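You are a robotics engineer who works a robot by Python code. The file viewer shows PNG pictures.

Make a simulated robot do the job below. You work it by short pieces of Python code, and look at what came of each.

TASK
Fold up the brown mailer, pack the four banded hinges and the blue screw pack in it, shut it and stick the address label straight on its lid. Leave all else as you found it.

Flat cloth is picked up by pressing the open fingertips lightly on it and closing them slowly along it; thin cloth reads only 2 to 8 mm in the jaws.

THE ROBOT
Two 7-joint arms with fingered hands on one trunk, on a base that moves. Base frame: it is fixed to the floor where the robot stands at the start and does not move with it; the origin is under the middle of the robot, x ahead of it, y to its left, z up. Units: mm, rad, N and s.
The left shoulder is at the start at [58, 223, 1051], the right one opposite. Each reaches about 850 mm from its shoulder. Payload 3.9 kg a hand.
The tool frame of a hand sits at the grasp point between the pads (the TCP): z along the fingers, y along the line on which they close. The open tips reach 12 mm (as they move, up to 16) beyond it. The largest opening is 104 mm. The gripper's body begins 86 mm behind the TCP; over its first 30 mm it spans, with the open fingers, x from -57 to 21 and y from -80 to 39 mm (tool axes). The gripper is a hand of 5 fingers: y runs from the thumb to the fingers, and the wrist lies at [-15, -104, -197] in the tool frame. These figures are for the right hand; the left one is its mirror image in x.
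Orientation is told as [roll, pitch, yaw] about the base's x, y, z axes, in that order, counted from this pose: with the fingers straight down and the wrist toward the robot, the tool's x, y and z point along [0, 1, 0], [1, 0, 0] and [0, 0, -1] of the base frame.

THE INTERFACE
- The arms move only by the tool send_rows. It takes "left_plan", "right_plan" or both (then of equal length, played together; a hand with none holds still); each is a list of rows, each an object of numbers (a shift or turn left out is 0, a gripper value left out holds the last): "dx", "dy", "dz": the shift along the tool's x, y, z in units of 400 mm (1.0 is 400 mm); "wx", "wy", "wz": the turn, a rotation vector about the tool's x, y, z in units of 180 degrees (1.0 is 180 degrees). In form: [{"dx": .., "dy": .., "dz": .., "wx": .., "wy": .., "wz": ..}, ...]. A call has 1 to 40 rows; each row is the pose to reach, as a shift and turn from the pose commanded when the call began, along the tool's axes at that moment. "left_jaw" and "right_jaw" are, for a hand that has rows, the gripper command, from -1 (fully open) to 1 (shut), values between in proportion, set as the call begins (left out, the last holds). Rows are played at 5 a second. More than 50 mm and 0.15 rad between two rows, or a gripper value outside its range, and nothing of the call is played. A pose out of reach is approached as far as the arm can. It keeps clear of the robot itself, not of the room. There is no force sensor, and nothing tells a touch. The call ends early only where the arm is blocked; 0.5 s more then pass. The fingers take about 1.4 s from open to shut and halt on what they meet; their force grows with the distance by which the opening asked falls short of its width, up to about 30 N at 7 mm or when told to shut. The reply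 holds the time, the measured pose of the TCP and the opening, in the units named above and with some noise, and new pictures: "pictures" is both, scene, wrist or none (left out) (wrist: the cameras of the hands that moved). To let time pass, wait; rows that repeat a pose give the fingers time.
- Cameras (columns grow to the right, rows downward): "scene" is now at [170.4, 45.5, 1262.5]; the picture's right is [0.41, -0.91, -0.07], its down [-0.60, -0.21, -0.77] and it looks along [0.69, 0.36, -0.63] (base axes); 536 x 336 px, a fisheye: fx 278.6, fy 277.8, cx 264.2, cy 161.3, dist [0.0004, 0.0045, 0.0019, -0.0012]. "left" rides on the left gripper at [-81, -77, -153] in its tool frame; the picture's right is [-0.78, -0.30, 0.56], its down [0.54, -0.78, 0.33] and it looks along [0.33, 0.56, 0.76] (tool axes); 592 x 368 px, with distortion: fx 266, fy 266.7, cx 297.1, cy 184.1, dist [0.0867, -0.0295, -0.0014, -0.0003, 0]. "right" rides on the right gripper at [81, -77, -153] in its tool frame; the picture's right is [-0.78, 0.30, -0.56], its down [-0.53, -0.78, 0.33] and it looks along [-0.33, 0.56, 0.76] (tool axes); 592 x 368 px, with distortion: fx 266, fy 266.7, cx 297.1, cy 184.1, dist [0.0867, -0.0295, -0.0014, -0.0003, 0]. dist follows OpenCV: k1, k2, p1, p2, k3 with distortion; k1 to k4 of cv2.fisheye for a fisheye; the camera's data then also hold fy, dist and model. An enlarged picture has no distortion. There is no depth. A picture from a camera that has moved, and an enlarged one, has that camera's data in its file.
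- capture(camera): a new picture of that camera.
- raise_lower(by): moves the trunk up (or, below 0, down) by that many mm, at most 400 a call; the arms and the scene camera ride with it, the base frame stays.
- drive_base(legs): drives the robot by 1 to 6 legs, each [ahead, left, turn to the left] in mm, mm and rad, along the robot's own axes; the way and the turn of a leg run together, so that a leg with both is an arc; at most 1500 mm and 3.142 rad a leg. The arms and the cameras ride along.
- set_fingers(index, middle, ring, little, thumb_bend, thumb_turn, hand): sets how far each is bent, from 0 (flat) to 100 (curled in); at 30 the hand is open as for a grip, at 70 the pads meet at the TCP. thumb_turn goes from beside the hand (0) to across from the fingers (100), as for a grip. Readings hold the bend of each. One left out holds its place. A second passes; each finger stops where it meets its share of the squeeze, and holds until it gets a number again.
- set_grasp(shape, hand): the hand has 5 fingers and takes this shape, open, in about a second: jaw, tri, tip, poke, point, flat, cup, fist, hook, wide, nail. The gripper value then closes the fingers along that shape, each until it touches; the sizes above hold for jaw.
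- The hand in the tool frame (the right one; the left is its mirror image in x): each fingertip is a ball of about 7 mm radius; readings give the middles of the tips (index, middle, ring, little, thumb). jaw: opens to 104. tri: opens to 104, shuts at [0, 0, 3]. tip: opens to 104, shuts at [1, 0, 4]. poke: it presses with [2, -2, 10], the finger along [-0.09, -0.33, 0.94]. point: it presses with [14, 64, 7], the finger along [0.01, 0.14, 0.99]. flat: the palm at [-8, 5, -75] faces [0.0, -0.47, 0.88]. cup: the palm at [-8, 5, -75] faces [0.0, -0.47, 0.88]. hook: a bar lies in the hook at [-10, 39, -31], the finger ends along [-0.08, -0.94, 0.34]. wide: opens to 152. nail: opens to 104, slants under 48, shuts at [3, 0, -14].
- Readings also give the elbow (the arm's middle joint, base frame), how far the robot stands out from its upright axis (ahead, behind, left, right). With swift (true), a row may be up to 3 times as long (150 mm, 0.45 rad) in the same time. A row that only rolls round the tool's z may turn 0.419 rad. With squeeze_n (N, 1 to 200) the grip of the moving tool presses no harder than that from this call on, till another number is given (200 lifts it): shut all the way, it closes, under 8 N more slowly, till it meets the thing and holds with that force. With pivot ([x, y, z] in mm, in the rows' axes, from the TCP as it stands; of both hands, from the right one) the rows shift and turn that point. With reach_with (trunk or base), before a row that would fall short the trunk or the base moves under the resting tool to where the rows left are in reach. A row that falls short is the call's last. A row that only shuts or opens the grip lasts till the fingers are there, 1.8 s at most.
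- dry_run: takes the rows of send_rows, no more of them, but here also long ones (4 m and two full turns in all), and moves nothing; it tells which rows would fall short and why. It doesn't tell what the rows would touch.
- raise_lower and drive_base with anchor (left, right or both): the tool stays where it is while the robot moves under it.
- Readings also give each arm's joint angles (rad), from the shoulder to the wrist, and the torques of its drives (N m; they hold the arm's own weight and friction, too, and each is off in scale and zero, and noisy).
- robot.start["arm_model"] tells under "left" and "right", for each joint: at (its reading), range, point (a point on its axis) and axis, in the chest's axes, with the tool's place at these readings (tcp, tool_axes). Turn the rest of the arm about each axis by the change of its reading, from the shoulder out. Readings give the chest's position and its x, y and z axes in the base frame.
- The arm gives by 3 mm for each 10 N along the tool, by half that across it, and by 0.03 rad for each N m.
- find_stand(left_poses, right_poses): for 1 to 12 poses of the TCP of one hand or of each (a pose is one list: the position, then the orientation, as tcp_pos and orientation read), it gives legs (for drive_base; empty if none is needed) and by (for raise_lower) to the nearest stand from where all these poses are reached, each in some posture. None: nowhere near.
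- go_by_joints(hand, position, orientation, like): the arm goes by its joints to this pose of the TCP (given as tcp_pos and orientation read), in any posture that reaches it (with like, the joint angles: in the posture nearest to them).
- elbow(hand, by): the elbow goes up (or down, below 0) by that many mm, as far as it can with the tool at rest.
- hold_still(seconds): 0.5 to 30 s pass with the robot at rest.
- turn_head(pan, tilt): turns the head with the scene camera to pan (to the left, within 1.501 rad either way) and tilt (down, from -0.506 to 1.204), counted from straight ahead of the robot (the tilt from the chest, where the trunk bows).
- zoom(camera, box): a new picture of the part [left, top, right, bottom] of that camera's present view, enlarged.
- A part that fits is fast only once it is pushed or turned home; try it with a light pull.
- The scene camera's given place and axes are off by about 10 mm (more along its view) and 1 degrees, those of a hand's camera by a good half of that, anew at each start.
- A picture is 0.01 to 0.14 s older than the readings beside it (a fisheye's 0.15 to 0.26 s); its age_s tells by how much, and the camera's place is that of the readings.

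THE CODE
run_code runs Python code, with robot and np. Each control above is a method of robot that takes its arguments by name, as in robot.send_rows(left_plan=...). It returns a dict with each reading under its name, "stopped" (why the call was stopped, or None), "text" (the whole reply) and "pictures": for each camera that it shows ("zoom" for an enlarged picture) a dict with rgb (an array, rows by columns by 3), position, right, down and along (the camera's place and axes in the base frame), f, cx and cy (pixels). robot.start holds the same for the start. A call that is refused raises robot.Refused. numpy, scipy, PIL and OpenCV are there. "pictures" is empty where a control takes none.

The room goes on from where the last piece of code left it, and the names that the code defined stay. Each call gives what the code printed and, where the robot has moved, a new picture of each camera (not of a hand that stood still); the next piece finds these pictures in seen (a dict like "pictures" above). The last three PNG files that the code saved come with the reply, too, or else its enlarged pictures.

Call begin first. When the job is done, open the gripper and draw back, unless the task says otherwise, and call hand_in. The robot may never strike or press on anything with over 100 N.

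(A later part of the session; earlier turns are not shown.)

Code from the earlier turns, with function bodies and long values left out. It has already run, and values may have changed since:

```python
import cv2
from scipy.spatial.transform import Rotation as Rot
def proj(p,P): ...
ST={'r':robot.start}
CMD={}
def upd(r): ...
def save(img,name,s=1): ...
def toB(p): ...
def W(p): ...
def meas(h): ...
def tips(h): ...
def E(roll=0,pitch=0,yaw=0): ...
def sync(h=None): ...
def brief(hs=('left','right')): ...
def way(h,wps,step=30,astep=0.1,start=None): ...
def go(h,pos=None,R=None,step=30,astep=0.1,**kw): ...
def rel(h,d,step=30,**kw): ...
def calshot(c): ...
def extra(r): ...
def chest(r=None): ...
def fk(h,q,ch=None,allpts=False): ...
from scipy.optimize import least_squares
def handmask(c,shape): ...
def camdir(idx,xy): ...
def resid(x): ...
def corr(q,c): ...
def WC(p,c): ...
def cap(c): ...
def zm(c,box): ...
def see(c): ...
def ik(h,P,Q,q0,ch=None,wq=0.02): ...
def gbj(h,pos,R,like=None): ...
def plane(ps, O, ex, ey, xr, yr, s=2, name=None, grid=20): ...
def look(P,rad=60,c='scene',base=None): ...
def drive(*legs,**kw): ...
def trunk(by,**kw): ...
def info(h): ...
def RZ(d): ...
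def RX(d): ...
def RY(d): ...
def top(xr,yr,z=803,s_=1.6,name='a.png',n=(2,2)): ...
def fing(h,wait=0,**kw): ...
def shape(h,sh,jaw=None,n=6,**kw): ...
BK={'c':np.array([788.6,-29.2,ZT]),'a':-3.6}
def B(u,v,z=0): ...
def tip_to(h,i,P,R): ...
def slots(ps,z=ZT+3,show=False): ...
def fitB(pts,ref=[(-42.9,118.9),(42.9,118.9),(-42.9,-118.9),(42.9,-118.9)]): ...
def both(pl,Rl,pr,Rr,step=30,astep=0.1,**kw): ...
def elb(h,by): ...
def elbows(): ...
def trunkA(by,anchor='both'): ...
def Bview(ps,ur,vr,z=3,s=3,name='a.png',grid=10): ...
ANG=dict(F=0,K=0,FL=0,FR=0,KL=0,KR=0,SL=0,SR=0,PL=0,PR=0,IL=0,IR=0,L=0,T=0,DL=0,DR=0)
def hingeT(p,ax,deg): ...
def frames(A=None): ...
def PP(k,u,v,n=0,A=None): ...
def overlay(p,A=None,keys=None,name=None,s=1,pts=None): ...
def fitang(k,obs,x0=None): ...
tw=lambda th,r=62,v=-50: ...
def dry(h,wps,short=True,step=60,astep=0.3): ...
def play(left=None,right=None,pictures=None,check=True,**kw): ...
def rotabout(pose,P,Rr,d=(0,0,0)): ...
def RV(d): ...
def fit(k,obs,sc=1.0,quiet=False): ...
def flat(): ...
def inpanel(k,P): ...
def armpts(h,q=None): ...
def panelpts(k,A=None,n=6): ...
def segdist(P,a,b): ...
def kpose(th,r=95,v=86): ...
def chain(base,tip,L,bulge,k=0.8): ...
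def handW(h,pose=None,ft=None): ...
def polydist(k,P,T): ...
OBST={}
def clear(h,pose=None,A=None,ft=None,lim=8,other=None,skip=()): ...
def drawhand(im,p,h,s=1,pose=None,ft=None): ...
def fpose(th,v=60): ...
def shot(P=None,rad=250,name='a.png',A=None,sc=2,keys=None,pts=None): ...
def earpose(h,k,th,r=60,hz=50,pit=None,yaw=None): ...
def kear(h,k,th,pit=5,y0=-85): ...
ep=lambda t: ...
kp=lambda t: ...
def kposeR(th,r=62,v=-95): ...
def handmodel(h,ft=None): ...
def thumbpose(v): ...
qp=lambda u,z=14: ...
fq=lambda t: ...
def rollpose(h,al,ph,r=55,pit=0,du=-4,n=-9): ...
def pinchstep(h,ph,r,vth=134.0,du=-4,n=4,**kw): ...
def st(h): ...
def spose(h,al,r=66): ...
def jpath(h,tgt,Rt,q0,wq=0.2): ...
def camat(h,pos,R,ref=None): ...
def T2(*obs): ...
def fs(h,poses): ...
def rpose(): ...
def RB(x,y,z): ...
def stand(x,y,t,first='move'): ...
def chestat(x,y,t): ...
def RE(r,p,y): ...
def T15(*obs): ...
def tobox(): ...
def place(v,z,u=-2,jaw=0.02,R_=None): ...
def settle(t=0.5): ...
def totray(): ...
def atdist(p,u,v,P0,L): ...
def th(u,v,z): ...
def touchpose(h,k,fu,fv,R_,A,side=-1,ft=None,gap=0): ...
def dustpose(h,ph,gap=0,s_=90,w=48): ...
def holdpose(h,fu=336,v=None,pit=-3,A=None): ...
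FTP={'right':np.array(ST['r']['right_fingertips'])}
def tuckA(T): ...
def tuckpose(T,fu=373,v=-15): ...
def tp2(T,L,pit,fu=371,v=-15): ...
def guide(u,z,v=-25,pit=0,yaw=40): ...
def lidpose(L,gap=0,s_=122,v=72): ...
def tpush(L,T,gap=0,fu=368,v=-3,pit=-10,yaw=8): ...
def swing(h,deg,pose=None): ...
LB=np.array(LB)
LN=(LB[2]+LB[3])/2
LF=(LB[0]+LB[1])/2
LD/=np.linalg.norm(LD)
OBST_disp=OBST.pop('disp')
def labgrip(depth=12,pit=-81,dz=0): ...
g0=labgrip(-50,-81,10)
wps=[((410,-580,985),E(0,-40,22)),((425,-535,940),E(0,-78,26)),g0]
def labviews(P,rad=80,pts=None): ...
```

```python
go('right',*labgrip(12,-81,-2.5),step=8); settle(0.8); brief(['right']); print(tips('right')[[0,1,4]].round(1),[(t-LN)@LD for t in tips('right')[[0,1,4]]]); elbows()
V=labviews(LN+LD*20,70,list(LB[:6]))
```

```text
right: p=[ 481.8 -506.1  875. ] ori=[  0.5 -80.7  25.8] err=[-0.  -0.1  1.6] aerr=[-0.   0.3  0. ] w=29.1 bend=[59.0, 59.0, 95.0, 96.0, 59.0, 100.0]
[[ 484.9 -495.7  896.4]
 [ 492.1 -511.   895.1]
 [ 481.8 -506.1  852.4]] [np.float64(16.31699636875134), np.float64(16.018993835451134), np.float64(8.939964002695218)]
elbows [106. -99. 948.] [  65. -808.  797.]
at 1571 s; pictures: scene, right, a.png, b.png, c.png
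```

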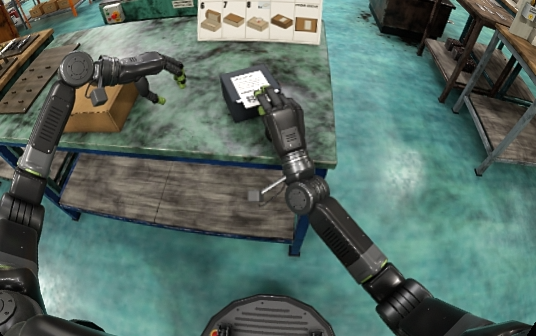

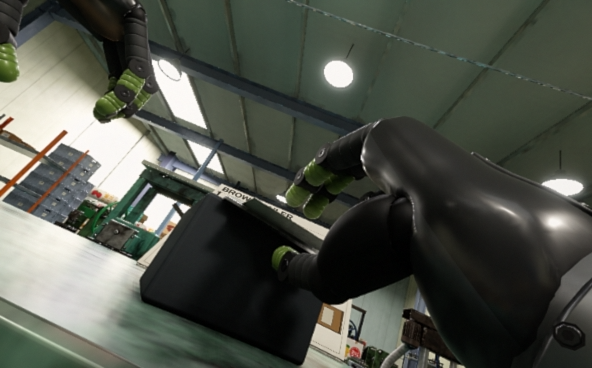

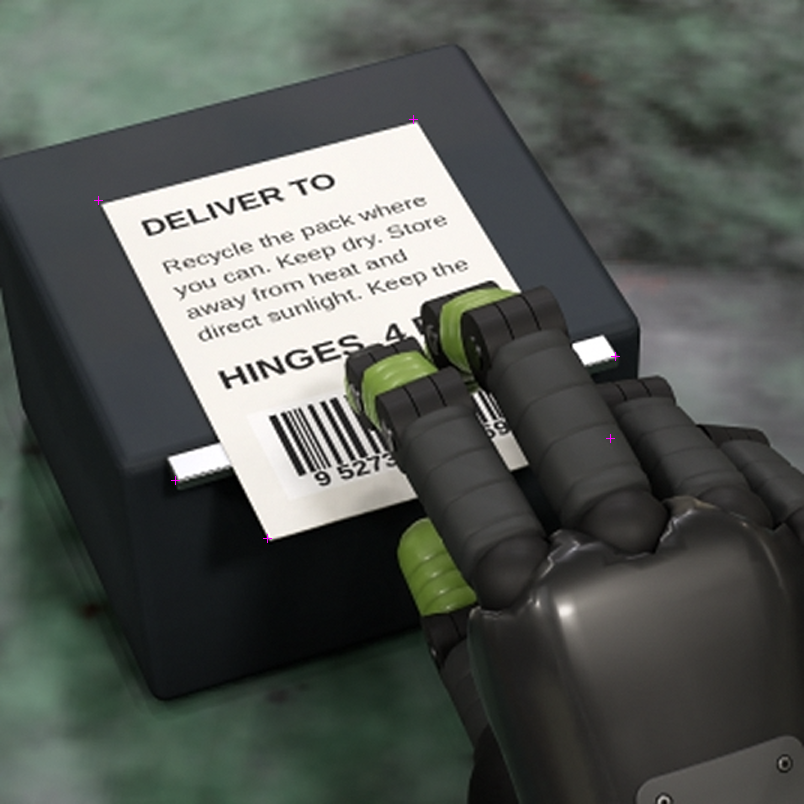

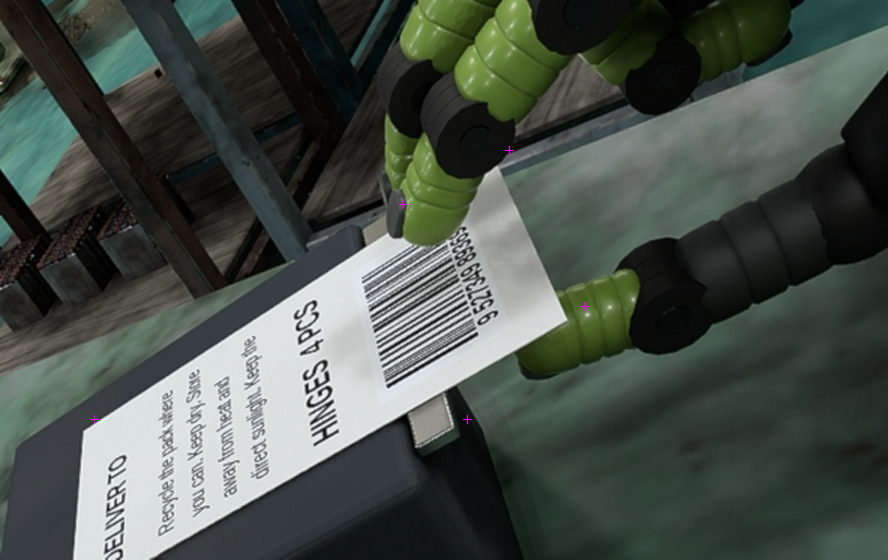

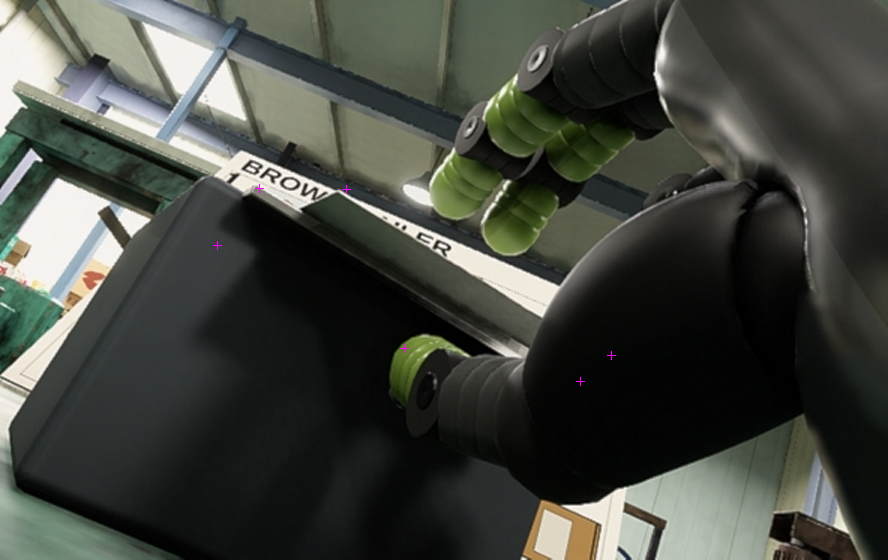

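```python
for j in (0.75,0.9,1.0):
    go('right',None,None,right_jaw=j,squeeze_n=10); settle(0.7); print(j,ST['r']['right_width'],np.array(ST['r']['right_fingertips'])[[0,1,4]].tolist(),(meas('right')[0]-CMD['right'][0]).round(1))
settle(0.8); print(tips('right')[[0,1,4]].round(1))
V=labviews(LN+LD*30,85,list(LB[:6]))
```

```text
0.75 12.2 [[8.9, 13.1, 5.6], [-8.6, 13.9, 3.7], [0.1, -15.2, 2.9]] [-0.  -0.1  1.5]
0.9 6.4 [[7.7, 10.5, 3.9], [-8.9, 8.2, 2.8], [0.1, -10.0, 2.9]] [-0.  -0.1  1.6]
1.0 0.0 [[8.7, 4.9, 4.3], [-7.5, 5.0, 4.7], [0.3, -5.7, 2.5]] [ 0.2 -0.3  1.8]
[[ 482.5 -496.2  879.3]
 [ 490.  -510.5  879.3]
 [ 483.1 -505.2  869.1]]
at 1578 s; pictures: scene, right, a.png, b.png, c.png
```

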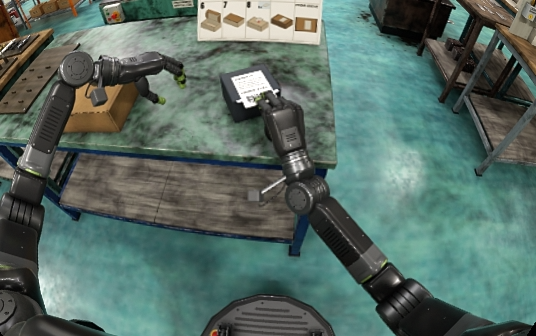

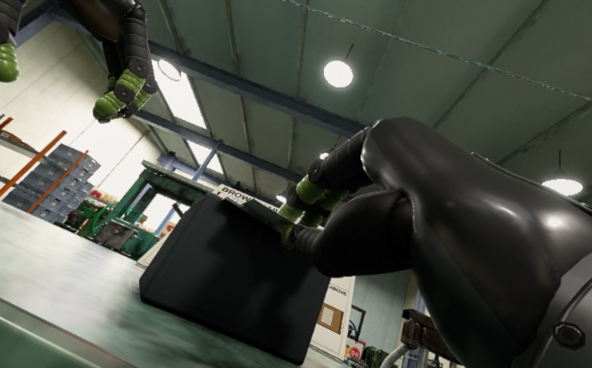

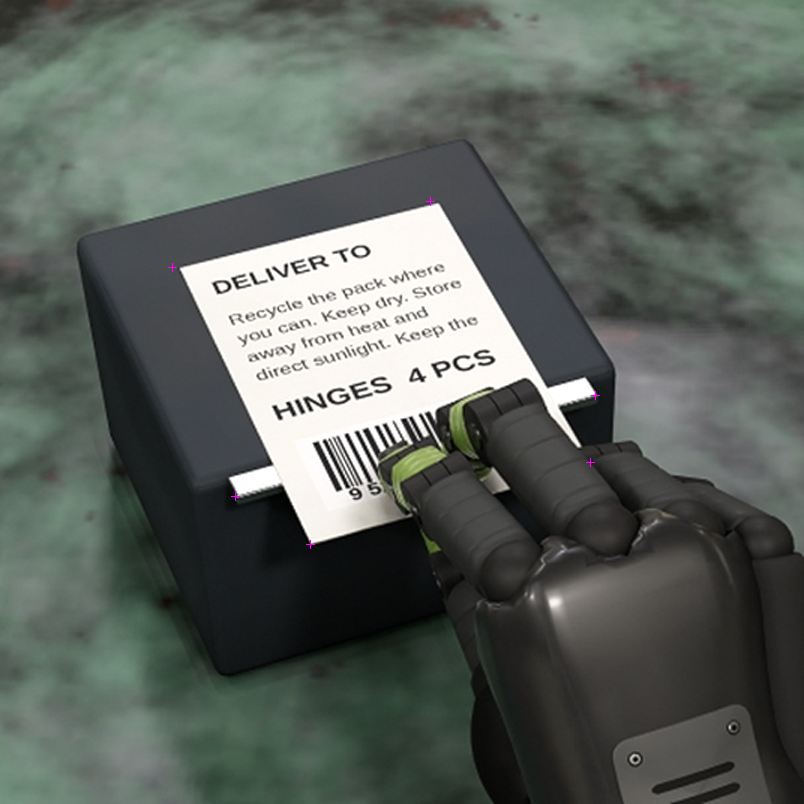

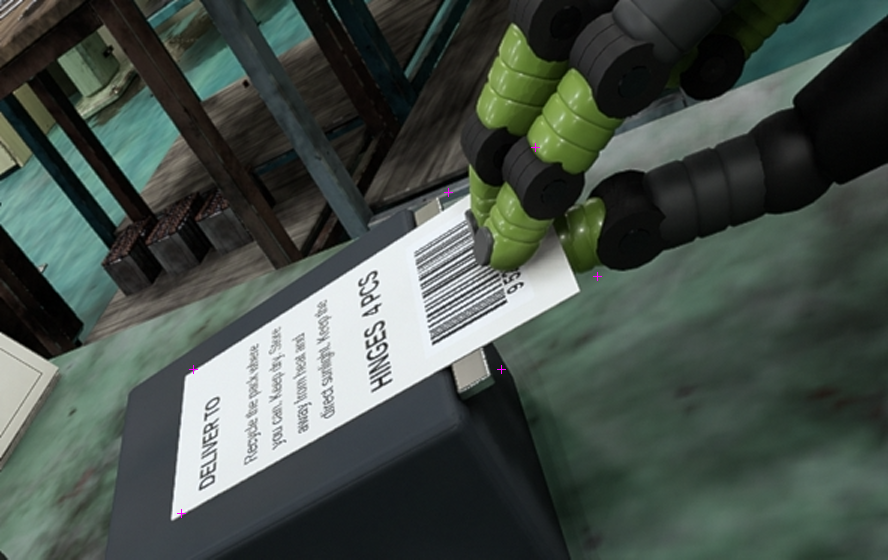

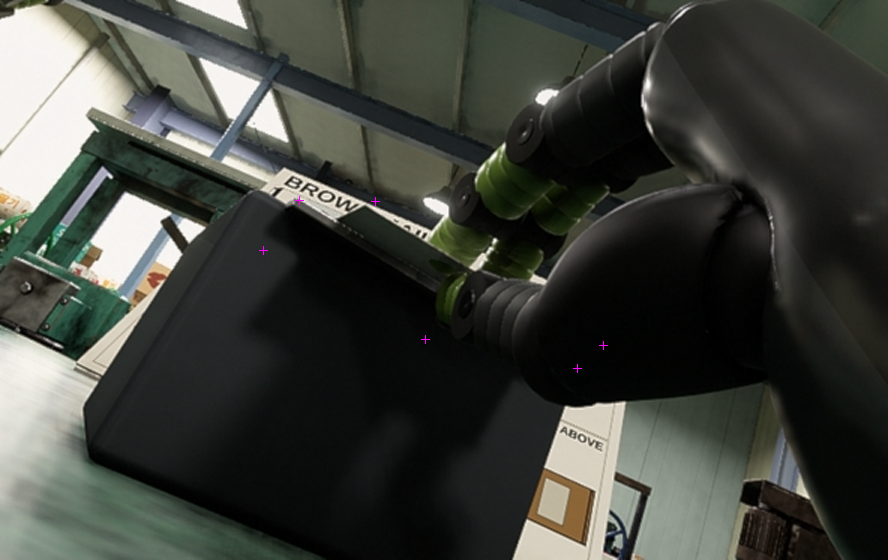

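```python
go('right',*labgrip(6,-84,5),step=3); settle(0.6)
go('right',*labgrip(-6,-88,18),step=4); settle(0.8); brief(['right']); print(np.array(ST['r']['right_fingertips'])[[0,1,4]].tolist())
V=labviews(LN+LD*30+[0,0,10],95,list(LB[4:9]))
```

```text
right: p=[ 465.9 -514.8  895.1] ori=[ -4.5 -87.7  30.7] err=[ 0.3 -0.9  1.6] aerr=[-0.3  0.2 -0.1] w=0.0 bend=[70.0, 71.0, 100.0, 100.0, 70.0, 100.0]
[[8.3, 6.5, 4.3], [-7.8, 5.2, 3.0], [0.1, -4.4, 3.2]]
at 1581 s; pictures: scene, right, a.png, b.png, c.png
```

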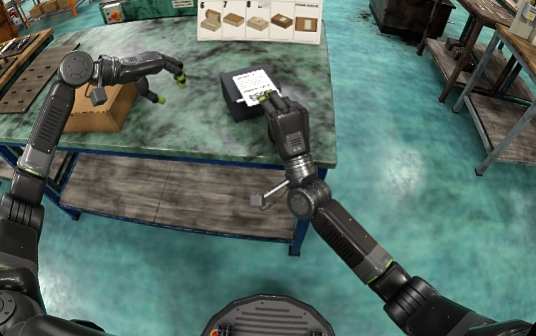

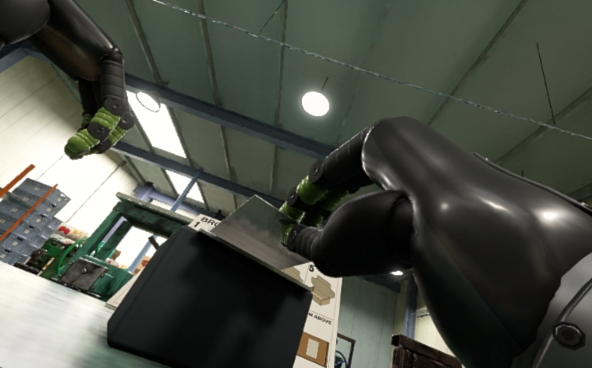

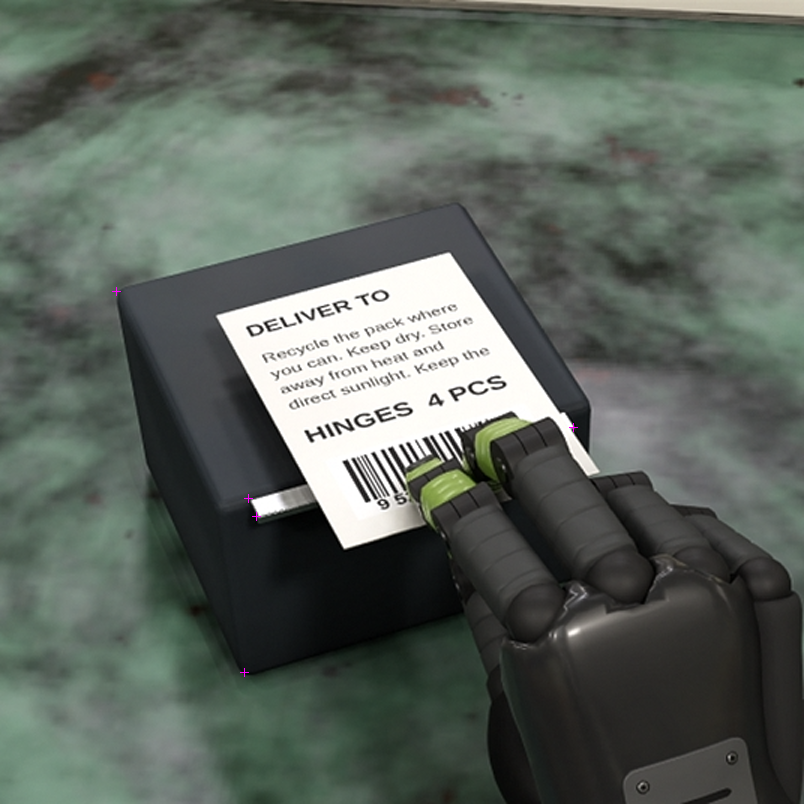

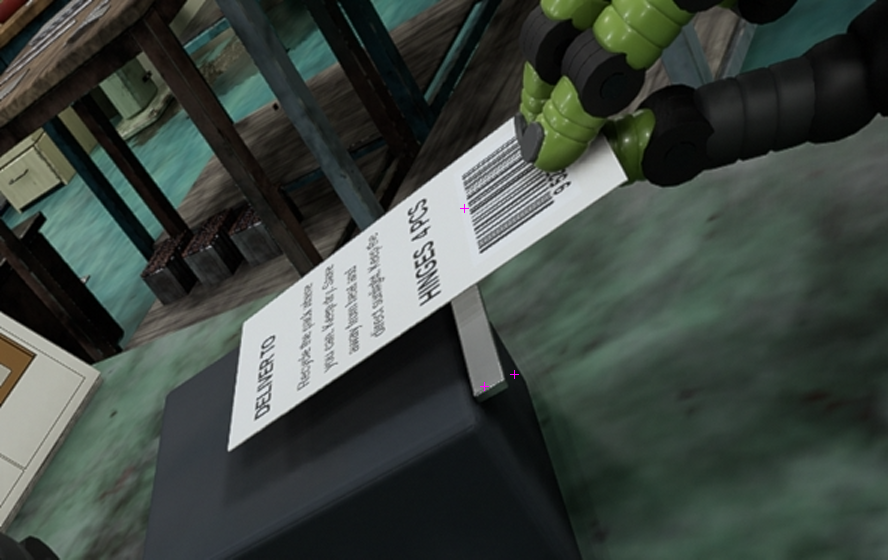

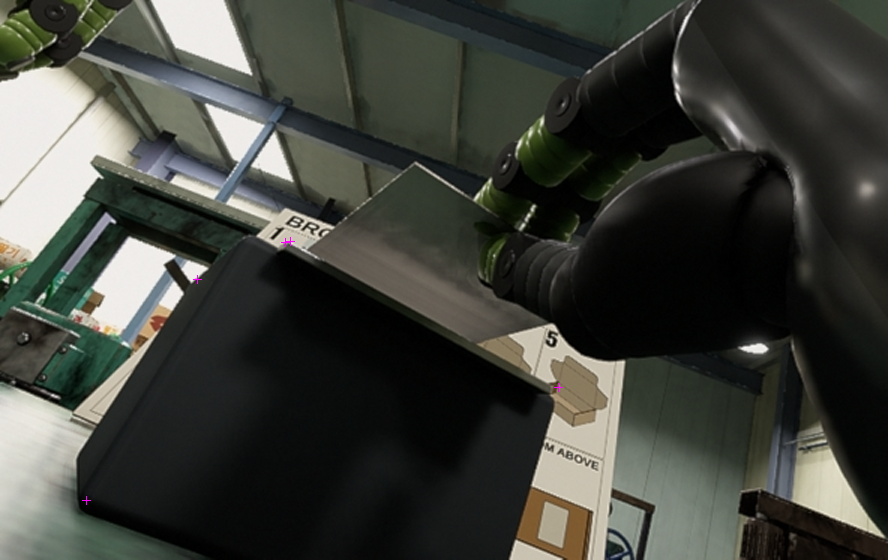

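```python
go('right',(445,-530,950),E(0,-86,20),step=10); go('right',(430,-570,965),E(0,-84,0),step=10,astep=0.05); settle(0.5)
print(ST['r']['right_joint angles']); elbows()
go('left',(450,-290,1000),E(0,-10,-50)); go('left',(400,-330,1040),E(0,0,-50))
OBST['disp']=OBST_disp
stand(-90,-20,0); upd(robot.turn_head(pan=0,tilt=0.8)); settle(0.6); brief(); elbows(); print(ST['r']['right_joint angles'],ST['r']['left_joint angles'])
V=labviews(CMD['right'][0]+[50,0,-10],110)
```

```text
[0.115, -0.157, -0.538, 1.89, 1.023, 0.45, -1.391]
elbows [109. -98. 945.] [ -28. -723.  780.]
robot at [-92.185 -12.468] 0.006000000000000005
left: p=[ 398.   220.  1040.7] ori=[ -0.1  -0.5 -49.5] err=[0.  0.1 0. ] aerr=[0. 0. 0.] w=42.8 bend=[54.0, 54.0, 54.0, 54.0, 53.0, 100.0]
right: p=[426.6 -17.3 966.3] ori=[ -2.2 -83.9   2.7] err=[0. 0. 0.] aerr=[0.  0.  0.1] w=0.0 bend=[70.0, 71.0, 100.0, 100.0, 70.0, 100.0]
elbows [ 162.  445. 1036.] [ -30. -173.  783.]
[0.113, -0.155, -0.539, 1.89, 1.021, 0.452, -1.388] [1.293, 0.834, -0.562, 1.782, 1.491, -1.669, -0.082]
at 1595 s; pictures: scene, right, left, a.png, b.png, c.png
```

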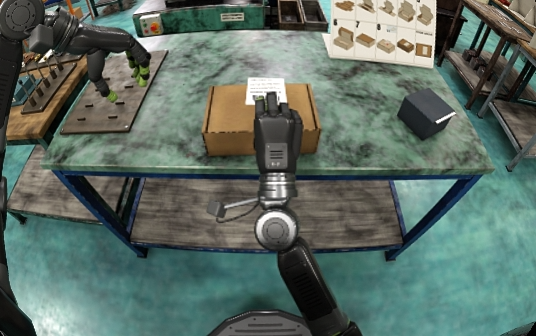

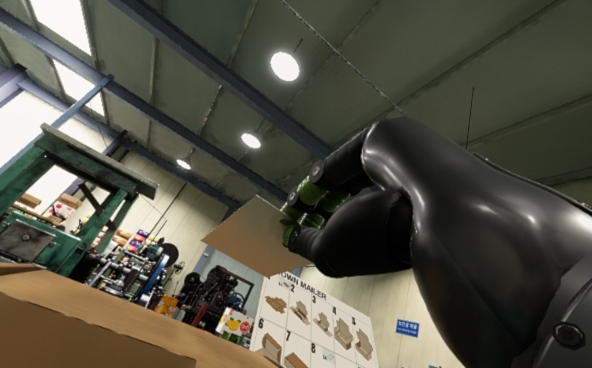

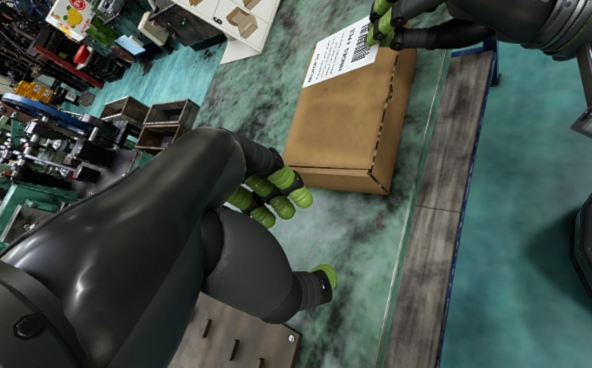

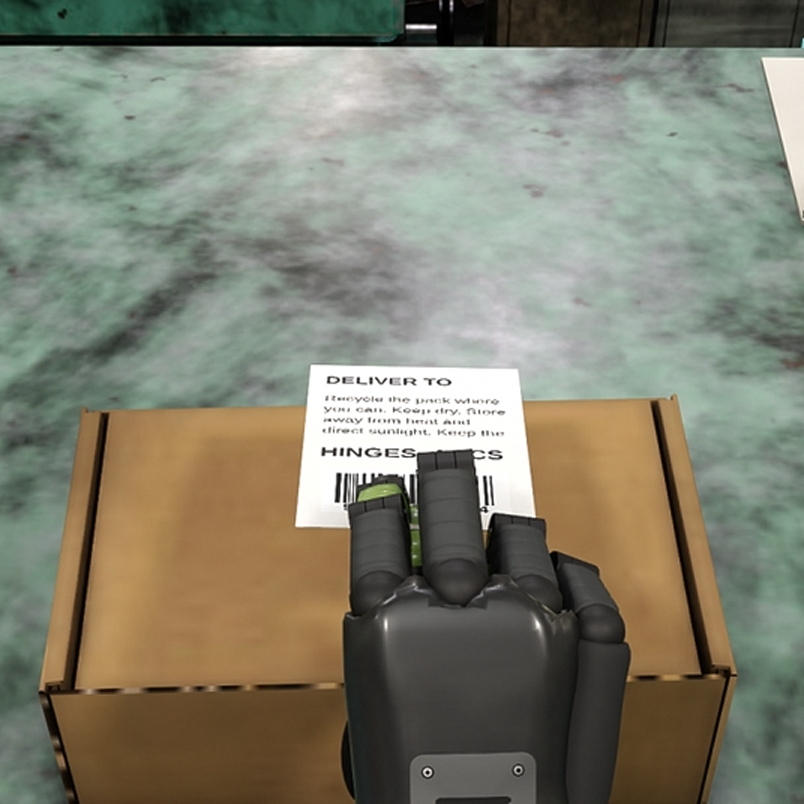

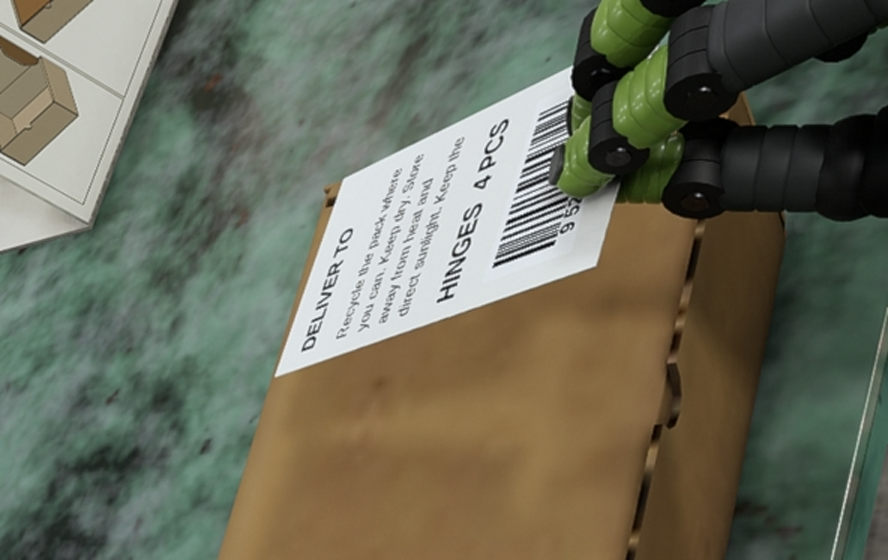

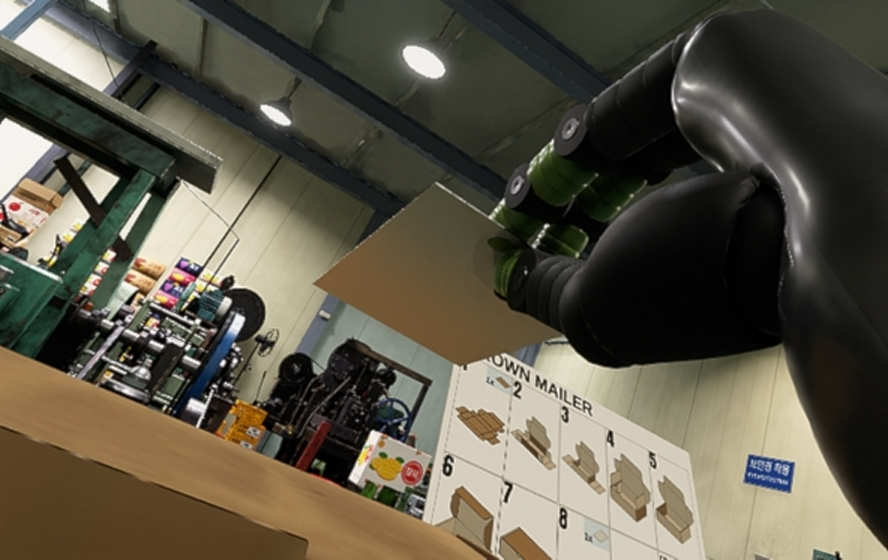

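```python
LW,LL=75.4,113.5
LC={'fl':np.array([LL/2,LW/2,0]),'fr':np.array([LL/2,-LW/2,0]),'nl':np.array([-LL/2,LW/2,0]),'nr':np.array([-LL/2,-LW/2,0])}
def labfit(obs,x0=None):
    x0=np.r_[CMD['right'][0]+[45,0,-5],0,0,0] if x0 is None else x0
    def f(x):
        M=Rot.from_euler('xyz',x[3:],degrees=True).as_matrix()
        return np.concatenate([proj(p,x[:3]+M@LC[k])[0]-[(u+0.5)/p['sc']-0.5,(v+0.5)/p['sc']-0.5] for p,k,u,v in obs])
    s=least_squares(f,x0); print('label',s.x.round(2),'res',s.fun.round(1)); return s.x[:3],Rot.from_euler('xyz',s.x[3:],degrees=True).as_matrix()
lp,lR=labfit([(V[0],'fl',311,365),(V[0],'fr',518,369),(V[0],'nl',295,527),(V[1],'fl',275,377),(V[1],'fr',343,179),(V[1],'nl',597,267),(V[2],'nl',437,183),(V[2],'fl',314,285),(V[2],'fr',457,366)])
p0,R0_=meas('right'); LIN=(R0_.T@(lp-p0),R0_.T@lR); print(LIN)
ANG.update(K=90,L=90,F=90,T=90,DL=90,DR=90)
z1=shot(B(0,0,60),170,'a.png',keys=['F','L','PL','PR'])
lc=cap('left'); zl_=look(B(0,0,70),150,'left',lc); zl_['sc']=2; overlay(zl_,keys=['F','L','PL','PR'],name='b.png',s=2);
```

```text
label [476.03 -21.13 955.69   1.43  10.05  -0.46] res [-0.7 -0.7 -1.5 -1.  -0.1 -0.5  1.1 -1.2  0.8 -0.2 -0.  -1.2 -1.6  0.9 -1.9 -0.2  1.5  1.1]
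(array([-4.237, -5.355, 50.223]), array([[-0.016,  0.999, -0.032],
       [-0.07 ,  0.031,  0.997],
       [ 0.997,  0.018,  0.069]]))
at 1595 s; pictures: a.png, b.png
```

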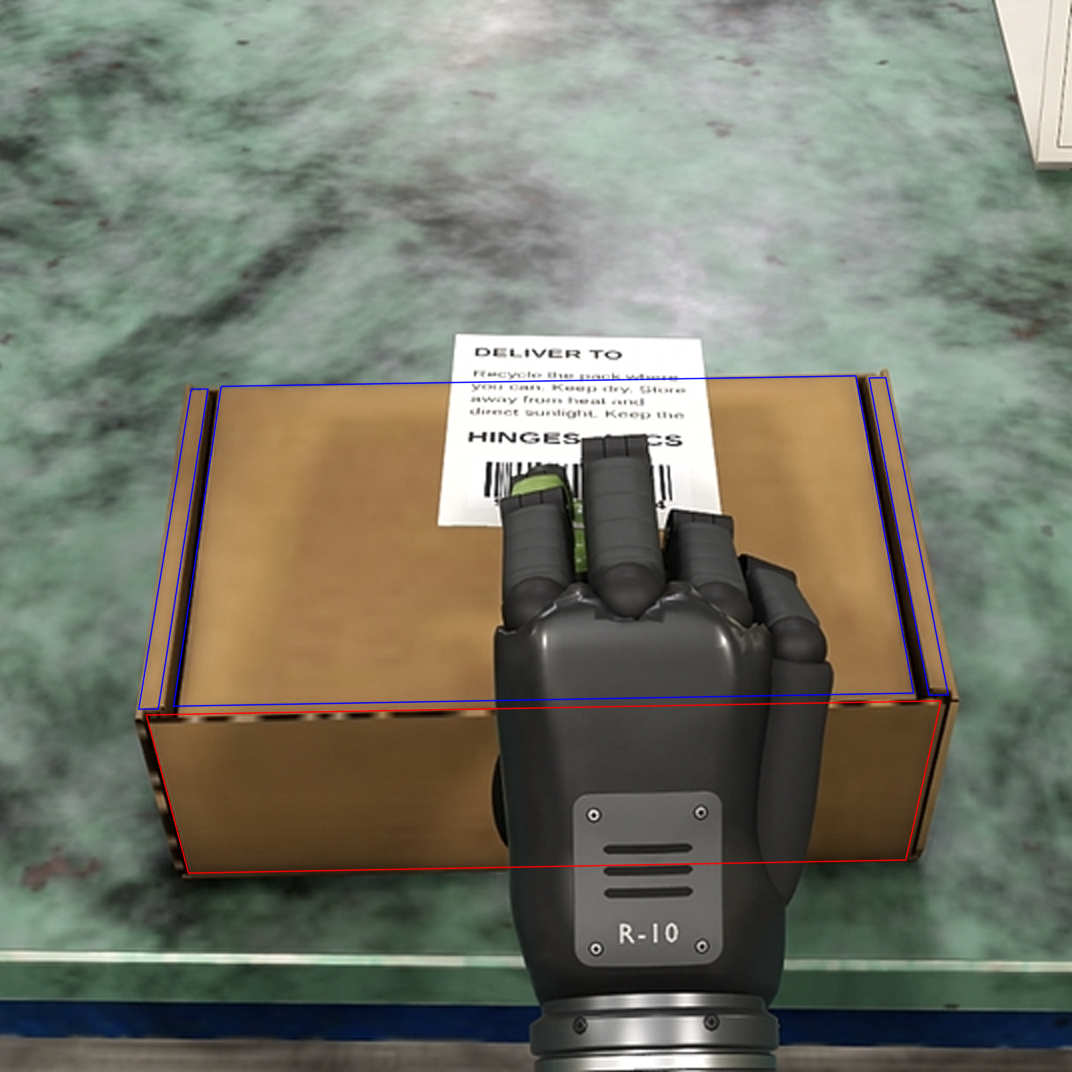

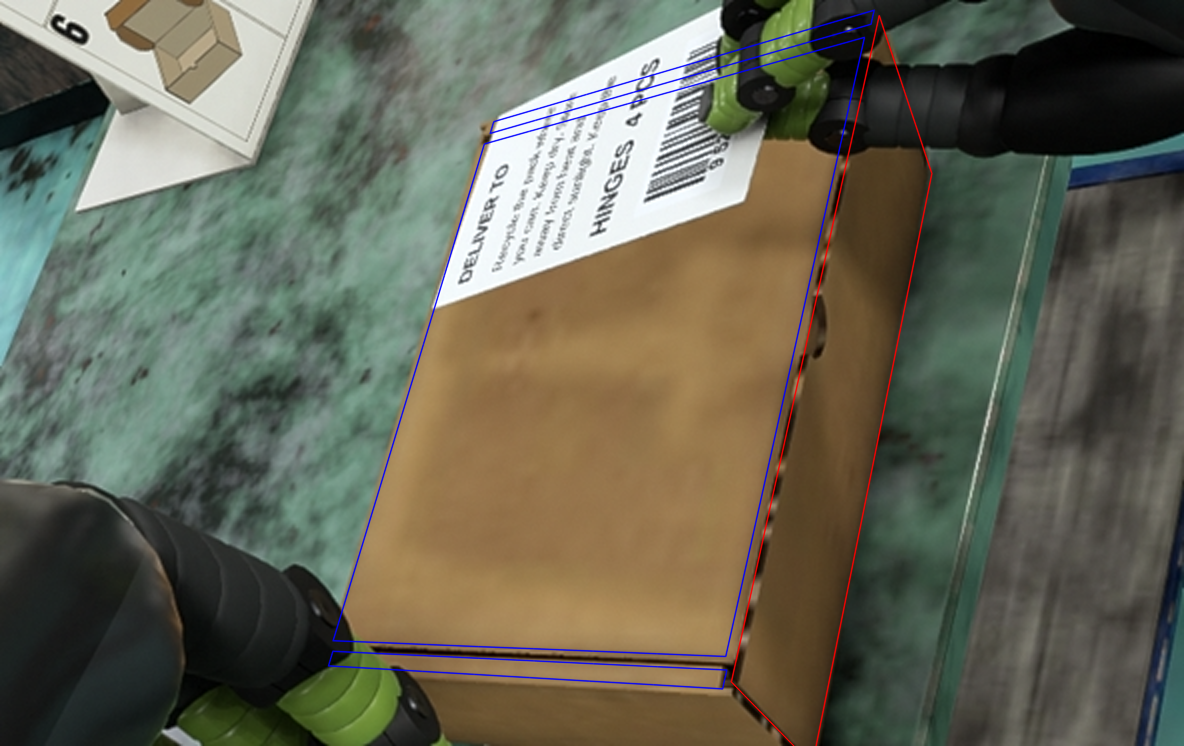

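```python
go('left',(400,230,1020),E(0,10,-65))
stand(-45,-12,0)
shape('left','point'); fing('left',1.5,index=0); FTP['left']=np.array(ST['r']['left_fingertips'])
LU,LV,ZL=1.0,-20.0,81.0
def labpose(tilt,gap,du=0):
    Rl=RZ(BK['a'])@RY(tilt); far=B(LU+LL/2+du,LV,ZL+gap); c=far-Rl@np.array([LL/2,0,0])
    R_=Rl@LIN[1].T; return c-R_@LIN[0],R_
ftn=np.array(ST['r']['right_fingertips']); fto=ftn.copy(); fto[4,1]=-12; fto[:2,1]=12
for t in (8,10,12,14,16):
    ps=labpose(t,0); print(t,ps[0].round(1),clear('right',ps,ft=ftn,lim=8,skip=('T',)),'|',clear('right',ps,ft=fto,lim=4,skip=('T',)),dry('right',[ps])[:40])
def pin(z,du=-12,dv=0,pit=22,yaw=-72):
    R_=E(0,pit,yaw+BK['a']); return B(LU+LL/2+du,LV+dv,z)-R_@FTP['left'][0],R_
print(dry('left',[pin(130),pin(88)]),clear('left',pin(91),other=(labpose(13,0),ftn),lim=15))
```

```text
robot at [-44.907 -14.492] 0.0
left point [28.0, 100.0, 100.0, 100.0, 99.0, 87.0] [[-14.0, 63.1, 0.0], [9.1, -6.8, -56.8], [25.1, -8.7, -64.2], [36.1, -10.6, -66.9], [-17.8, 31.0, -27.2]] 0.0
left [0.0, 100.0, 100.0, 100.0, 99.0, 87.0] [[-12.5, 96.3, -24.0], [9.1, -6.8, -56.8], [25.1, -8.7, -64.2], [36.1, -10.6, -66.9], [-17.8, 31.0, -27.2]]
8 [469.9 -26.3 897.1] [('F', 'thumb1', 2), ('F', 'thumb2', -9), ('L', 'thumb1', 6), ('L', 'thumb2', -10), ('L', 'thumb3', -8)] | [('F', 'thumb1', 2), ('F', 'thumb2', -9), ('L', 'thumb2', -6), ('L', 'thumb3', -9)] [2] every row is in reach
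10 [470.5 -26.3 900.8] [('F', 'thumb1', 2), ('F', 'thumb2', -7), ('L', 'thumb1', 5), ('L', 'thumb2', -7), ('L', 'thumb3', -4)] | [('F', 'thumb1', 2), ('F', 'thumb2', -10), ('L', 'thumb2', -10), ('L', 'thumb3', -10)] [2] every row is in reach
12 [471.3 -26.3 904.5] [('F', 'thumb1', 3), ('F', 'thumb2', -3), ('L', 'thumb1', 6), ('L', 'thumb2', -3), ('L', 'thumb3', 0)] | [('F', 'thumb1', 3), ('F', 'thumb2', -9), ('L', 'thumb2', -8), ('L', 'thumb3', -6)] [2] every row is in reach
14 [472.2 -26.2 908.1] [('F', 'thumb1', 5), ('F', 'thumb2', 2), ('L', 'thumb1', 8), ('L', 'thumb2', 2), ('L', 'thumb3', 5)] | [('F', 'thumb1', 3), ('F', 'thumb2', -4), ('L', 'thumb2', -4), ('L', 'thumb3', -2)] [1] every row is in reach
16 [473.2 -26.2 911.7] [('F', 'thumb2', 6), ('L', 'thumb2', 6)] | [('F', 'thumb2', 1), ('L', 'thumb2', 1), ('L', 'thumb3', 2)] [1] every row is in reach
[5] every row is in reach [('L', 'index3', 3)]
at 1605 s; pictures: scene, right, left
```

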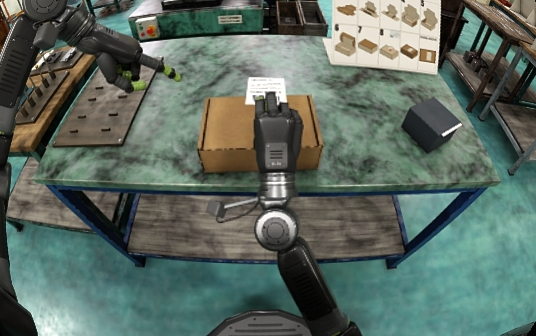

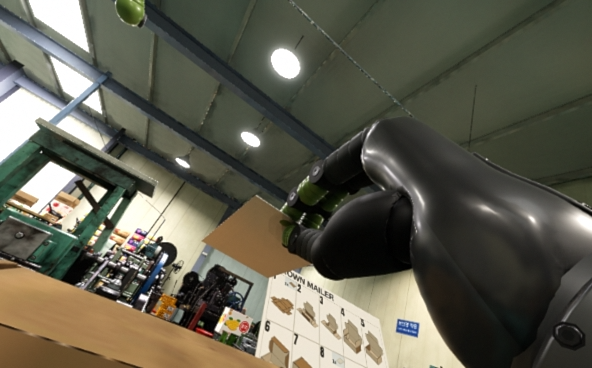

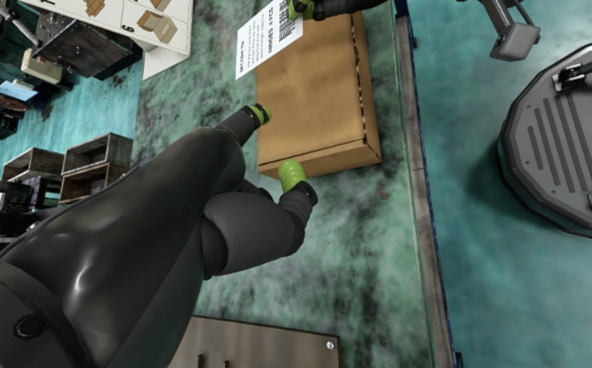

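```python
go('right',*labpose(16,25),step=12,astep=0.05); go('right',*labpose(16,6),step=5); settle(0.6)
play(left=way('left',[(pin(150,dv=60)),pin(122,dv=10)],step=20)); settle(0.8); brief(); elbows()
def labcorners():
    p0,R0_=meas('right'); c=p0+R0_@LIN[0]; M=R0_@LIN[1]; return [c+M@LC[k] for k in LC]
tg=[B(LU+a*LL/2,LV+b*LW/2,ZL) for a in (1,-1) for b in (1,-1)]
V=labviews(B(0,-20,90),110,labcorners()+tg[:2])
```

```text
left: p=[544.2  77.9 934.1] ori=[ -0.2  22.  -71.7] err=[-0.3 -0.3 -1.2] aerr=[-0.1  0.2 -0.1] w=50.3 bend=[0.0, 100.0, 100.0, 100.0, 99.0, 87.0]
right: p=[474.8 -26.8 917.6] ori=[ -6.5 -78.2   8. ] err=[ 1.6 -0.6 -0.1] aerr=[ 0.2 -0.3 -0.2] w=0.0 bend=[70.0, 71.0, 100.0, 100.0, 70.0, 100.0]
elbows [ 313.  269. 1060.] [  19. -219.  780.]
at 1612 s; pictures: scene, right, left, a.png, b.png, c.png
```

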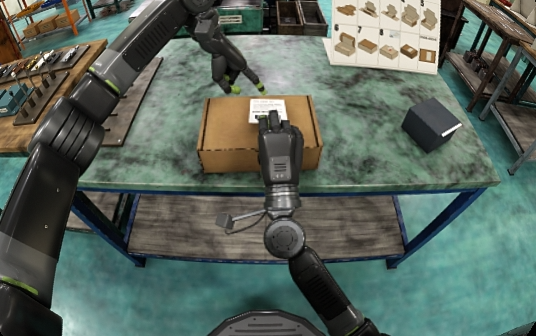

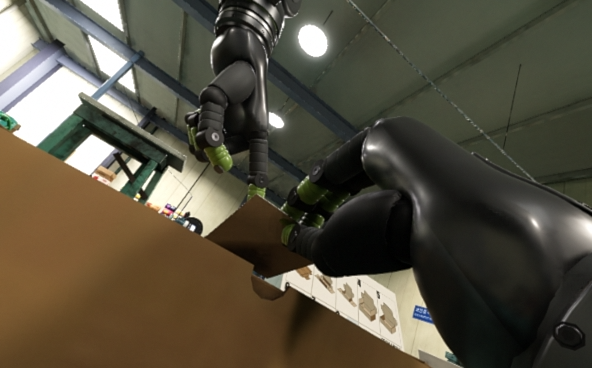

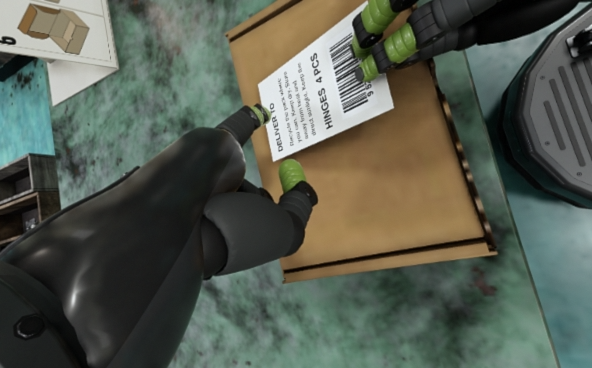

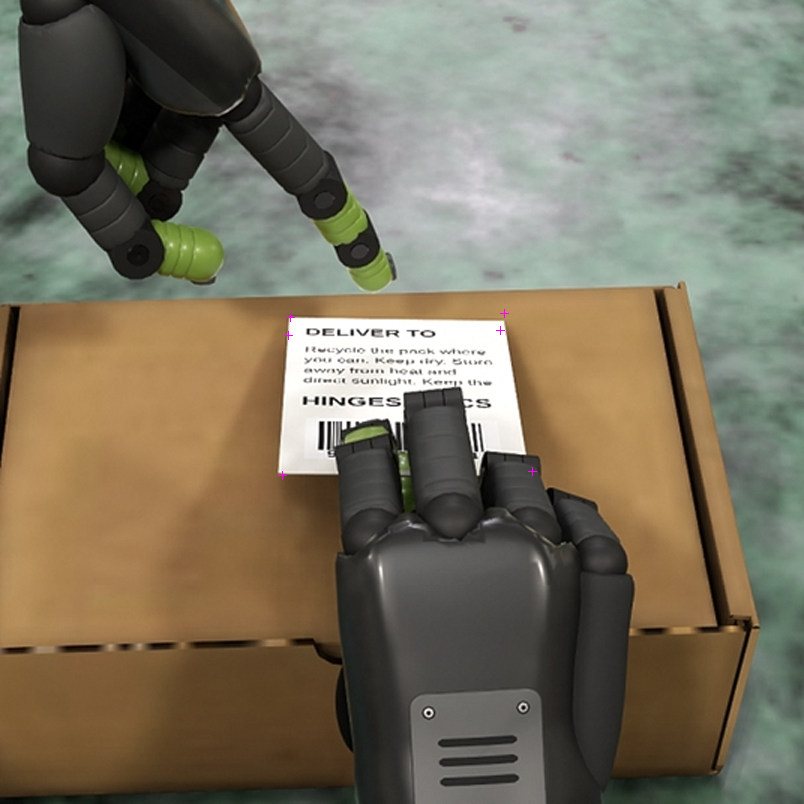

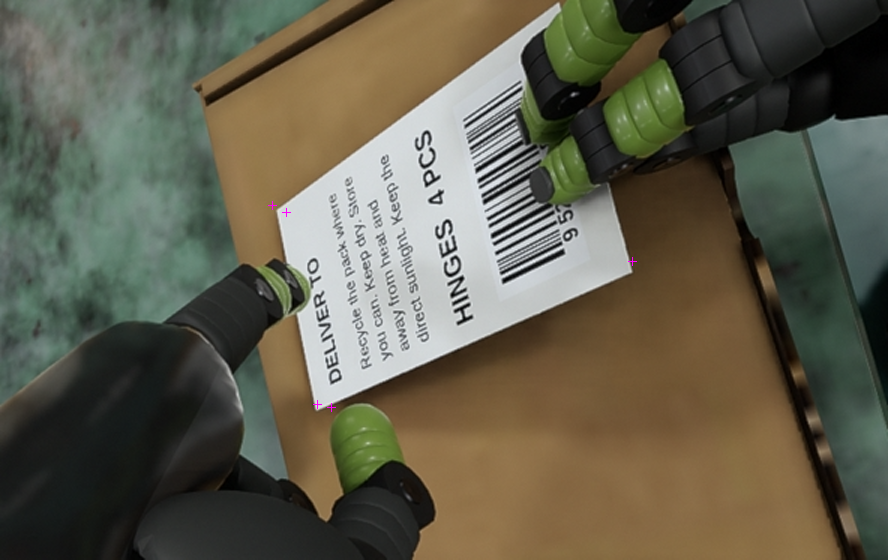

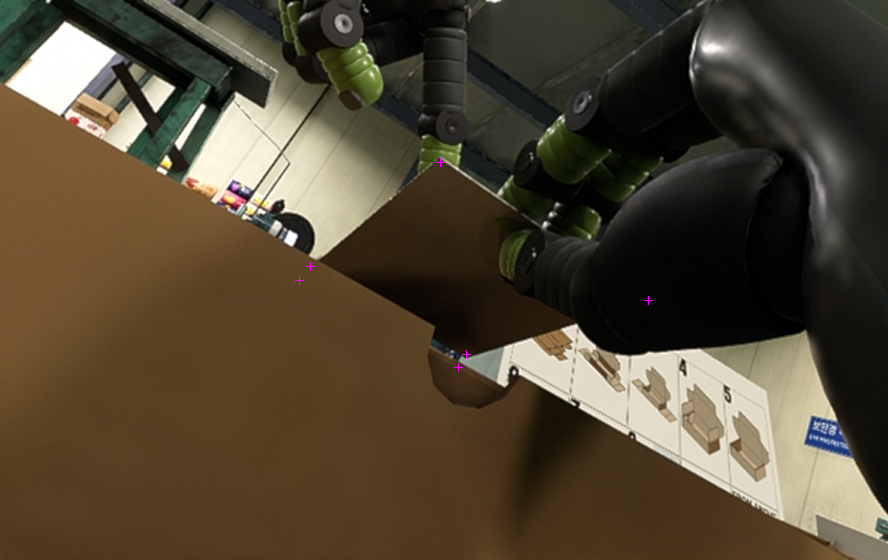

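```python
lp,lR=labfit([(V[0],'fl',290,318),(V[0],'fr',503,319),(V[0],'nl',278,473),(V[1],'fl',316,411),(V[1],'fr',277,211),(V[1],'nl',632,272),(V[2],'nl',441,158),(V[2],'fr',464,360)],np.r_[525,-30,900,0,16,0])
z1=shot(B(0,0,60),170,'a.png',keys=['F'])
lc=cap('left'); zl_=look(B(0,0,80),150,'left',lc); zl_['sc']=2; overlay(zl_,keys=['F'],name='b.png',s=2);
```

```text
label [523.18 -28.87 901.49   1.65  16.19  -0.08] res [-1.3 -0.6 -1.   0.4 -0.1 -0.4  1.  -2.4  0.5 -1.1 -1.  -2.8 -3.2  0.  -1.1 -1.1]
at 1612 s; pictures: a.png, b.png
```

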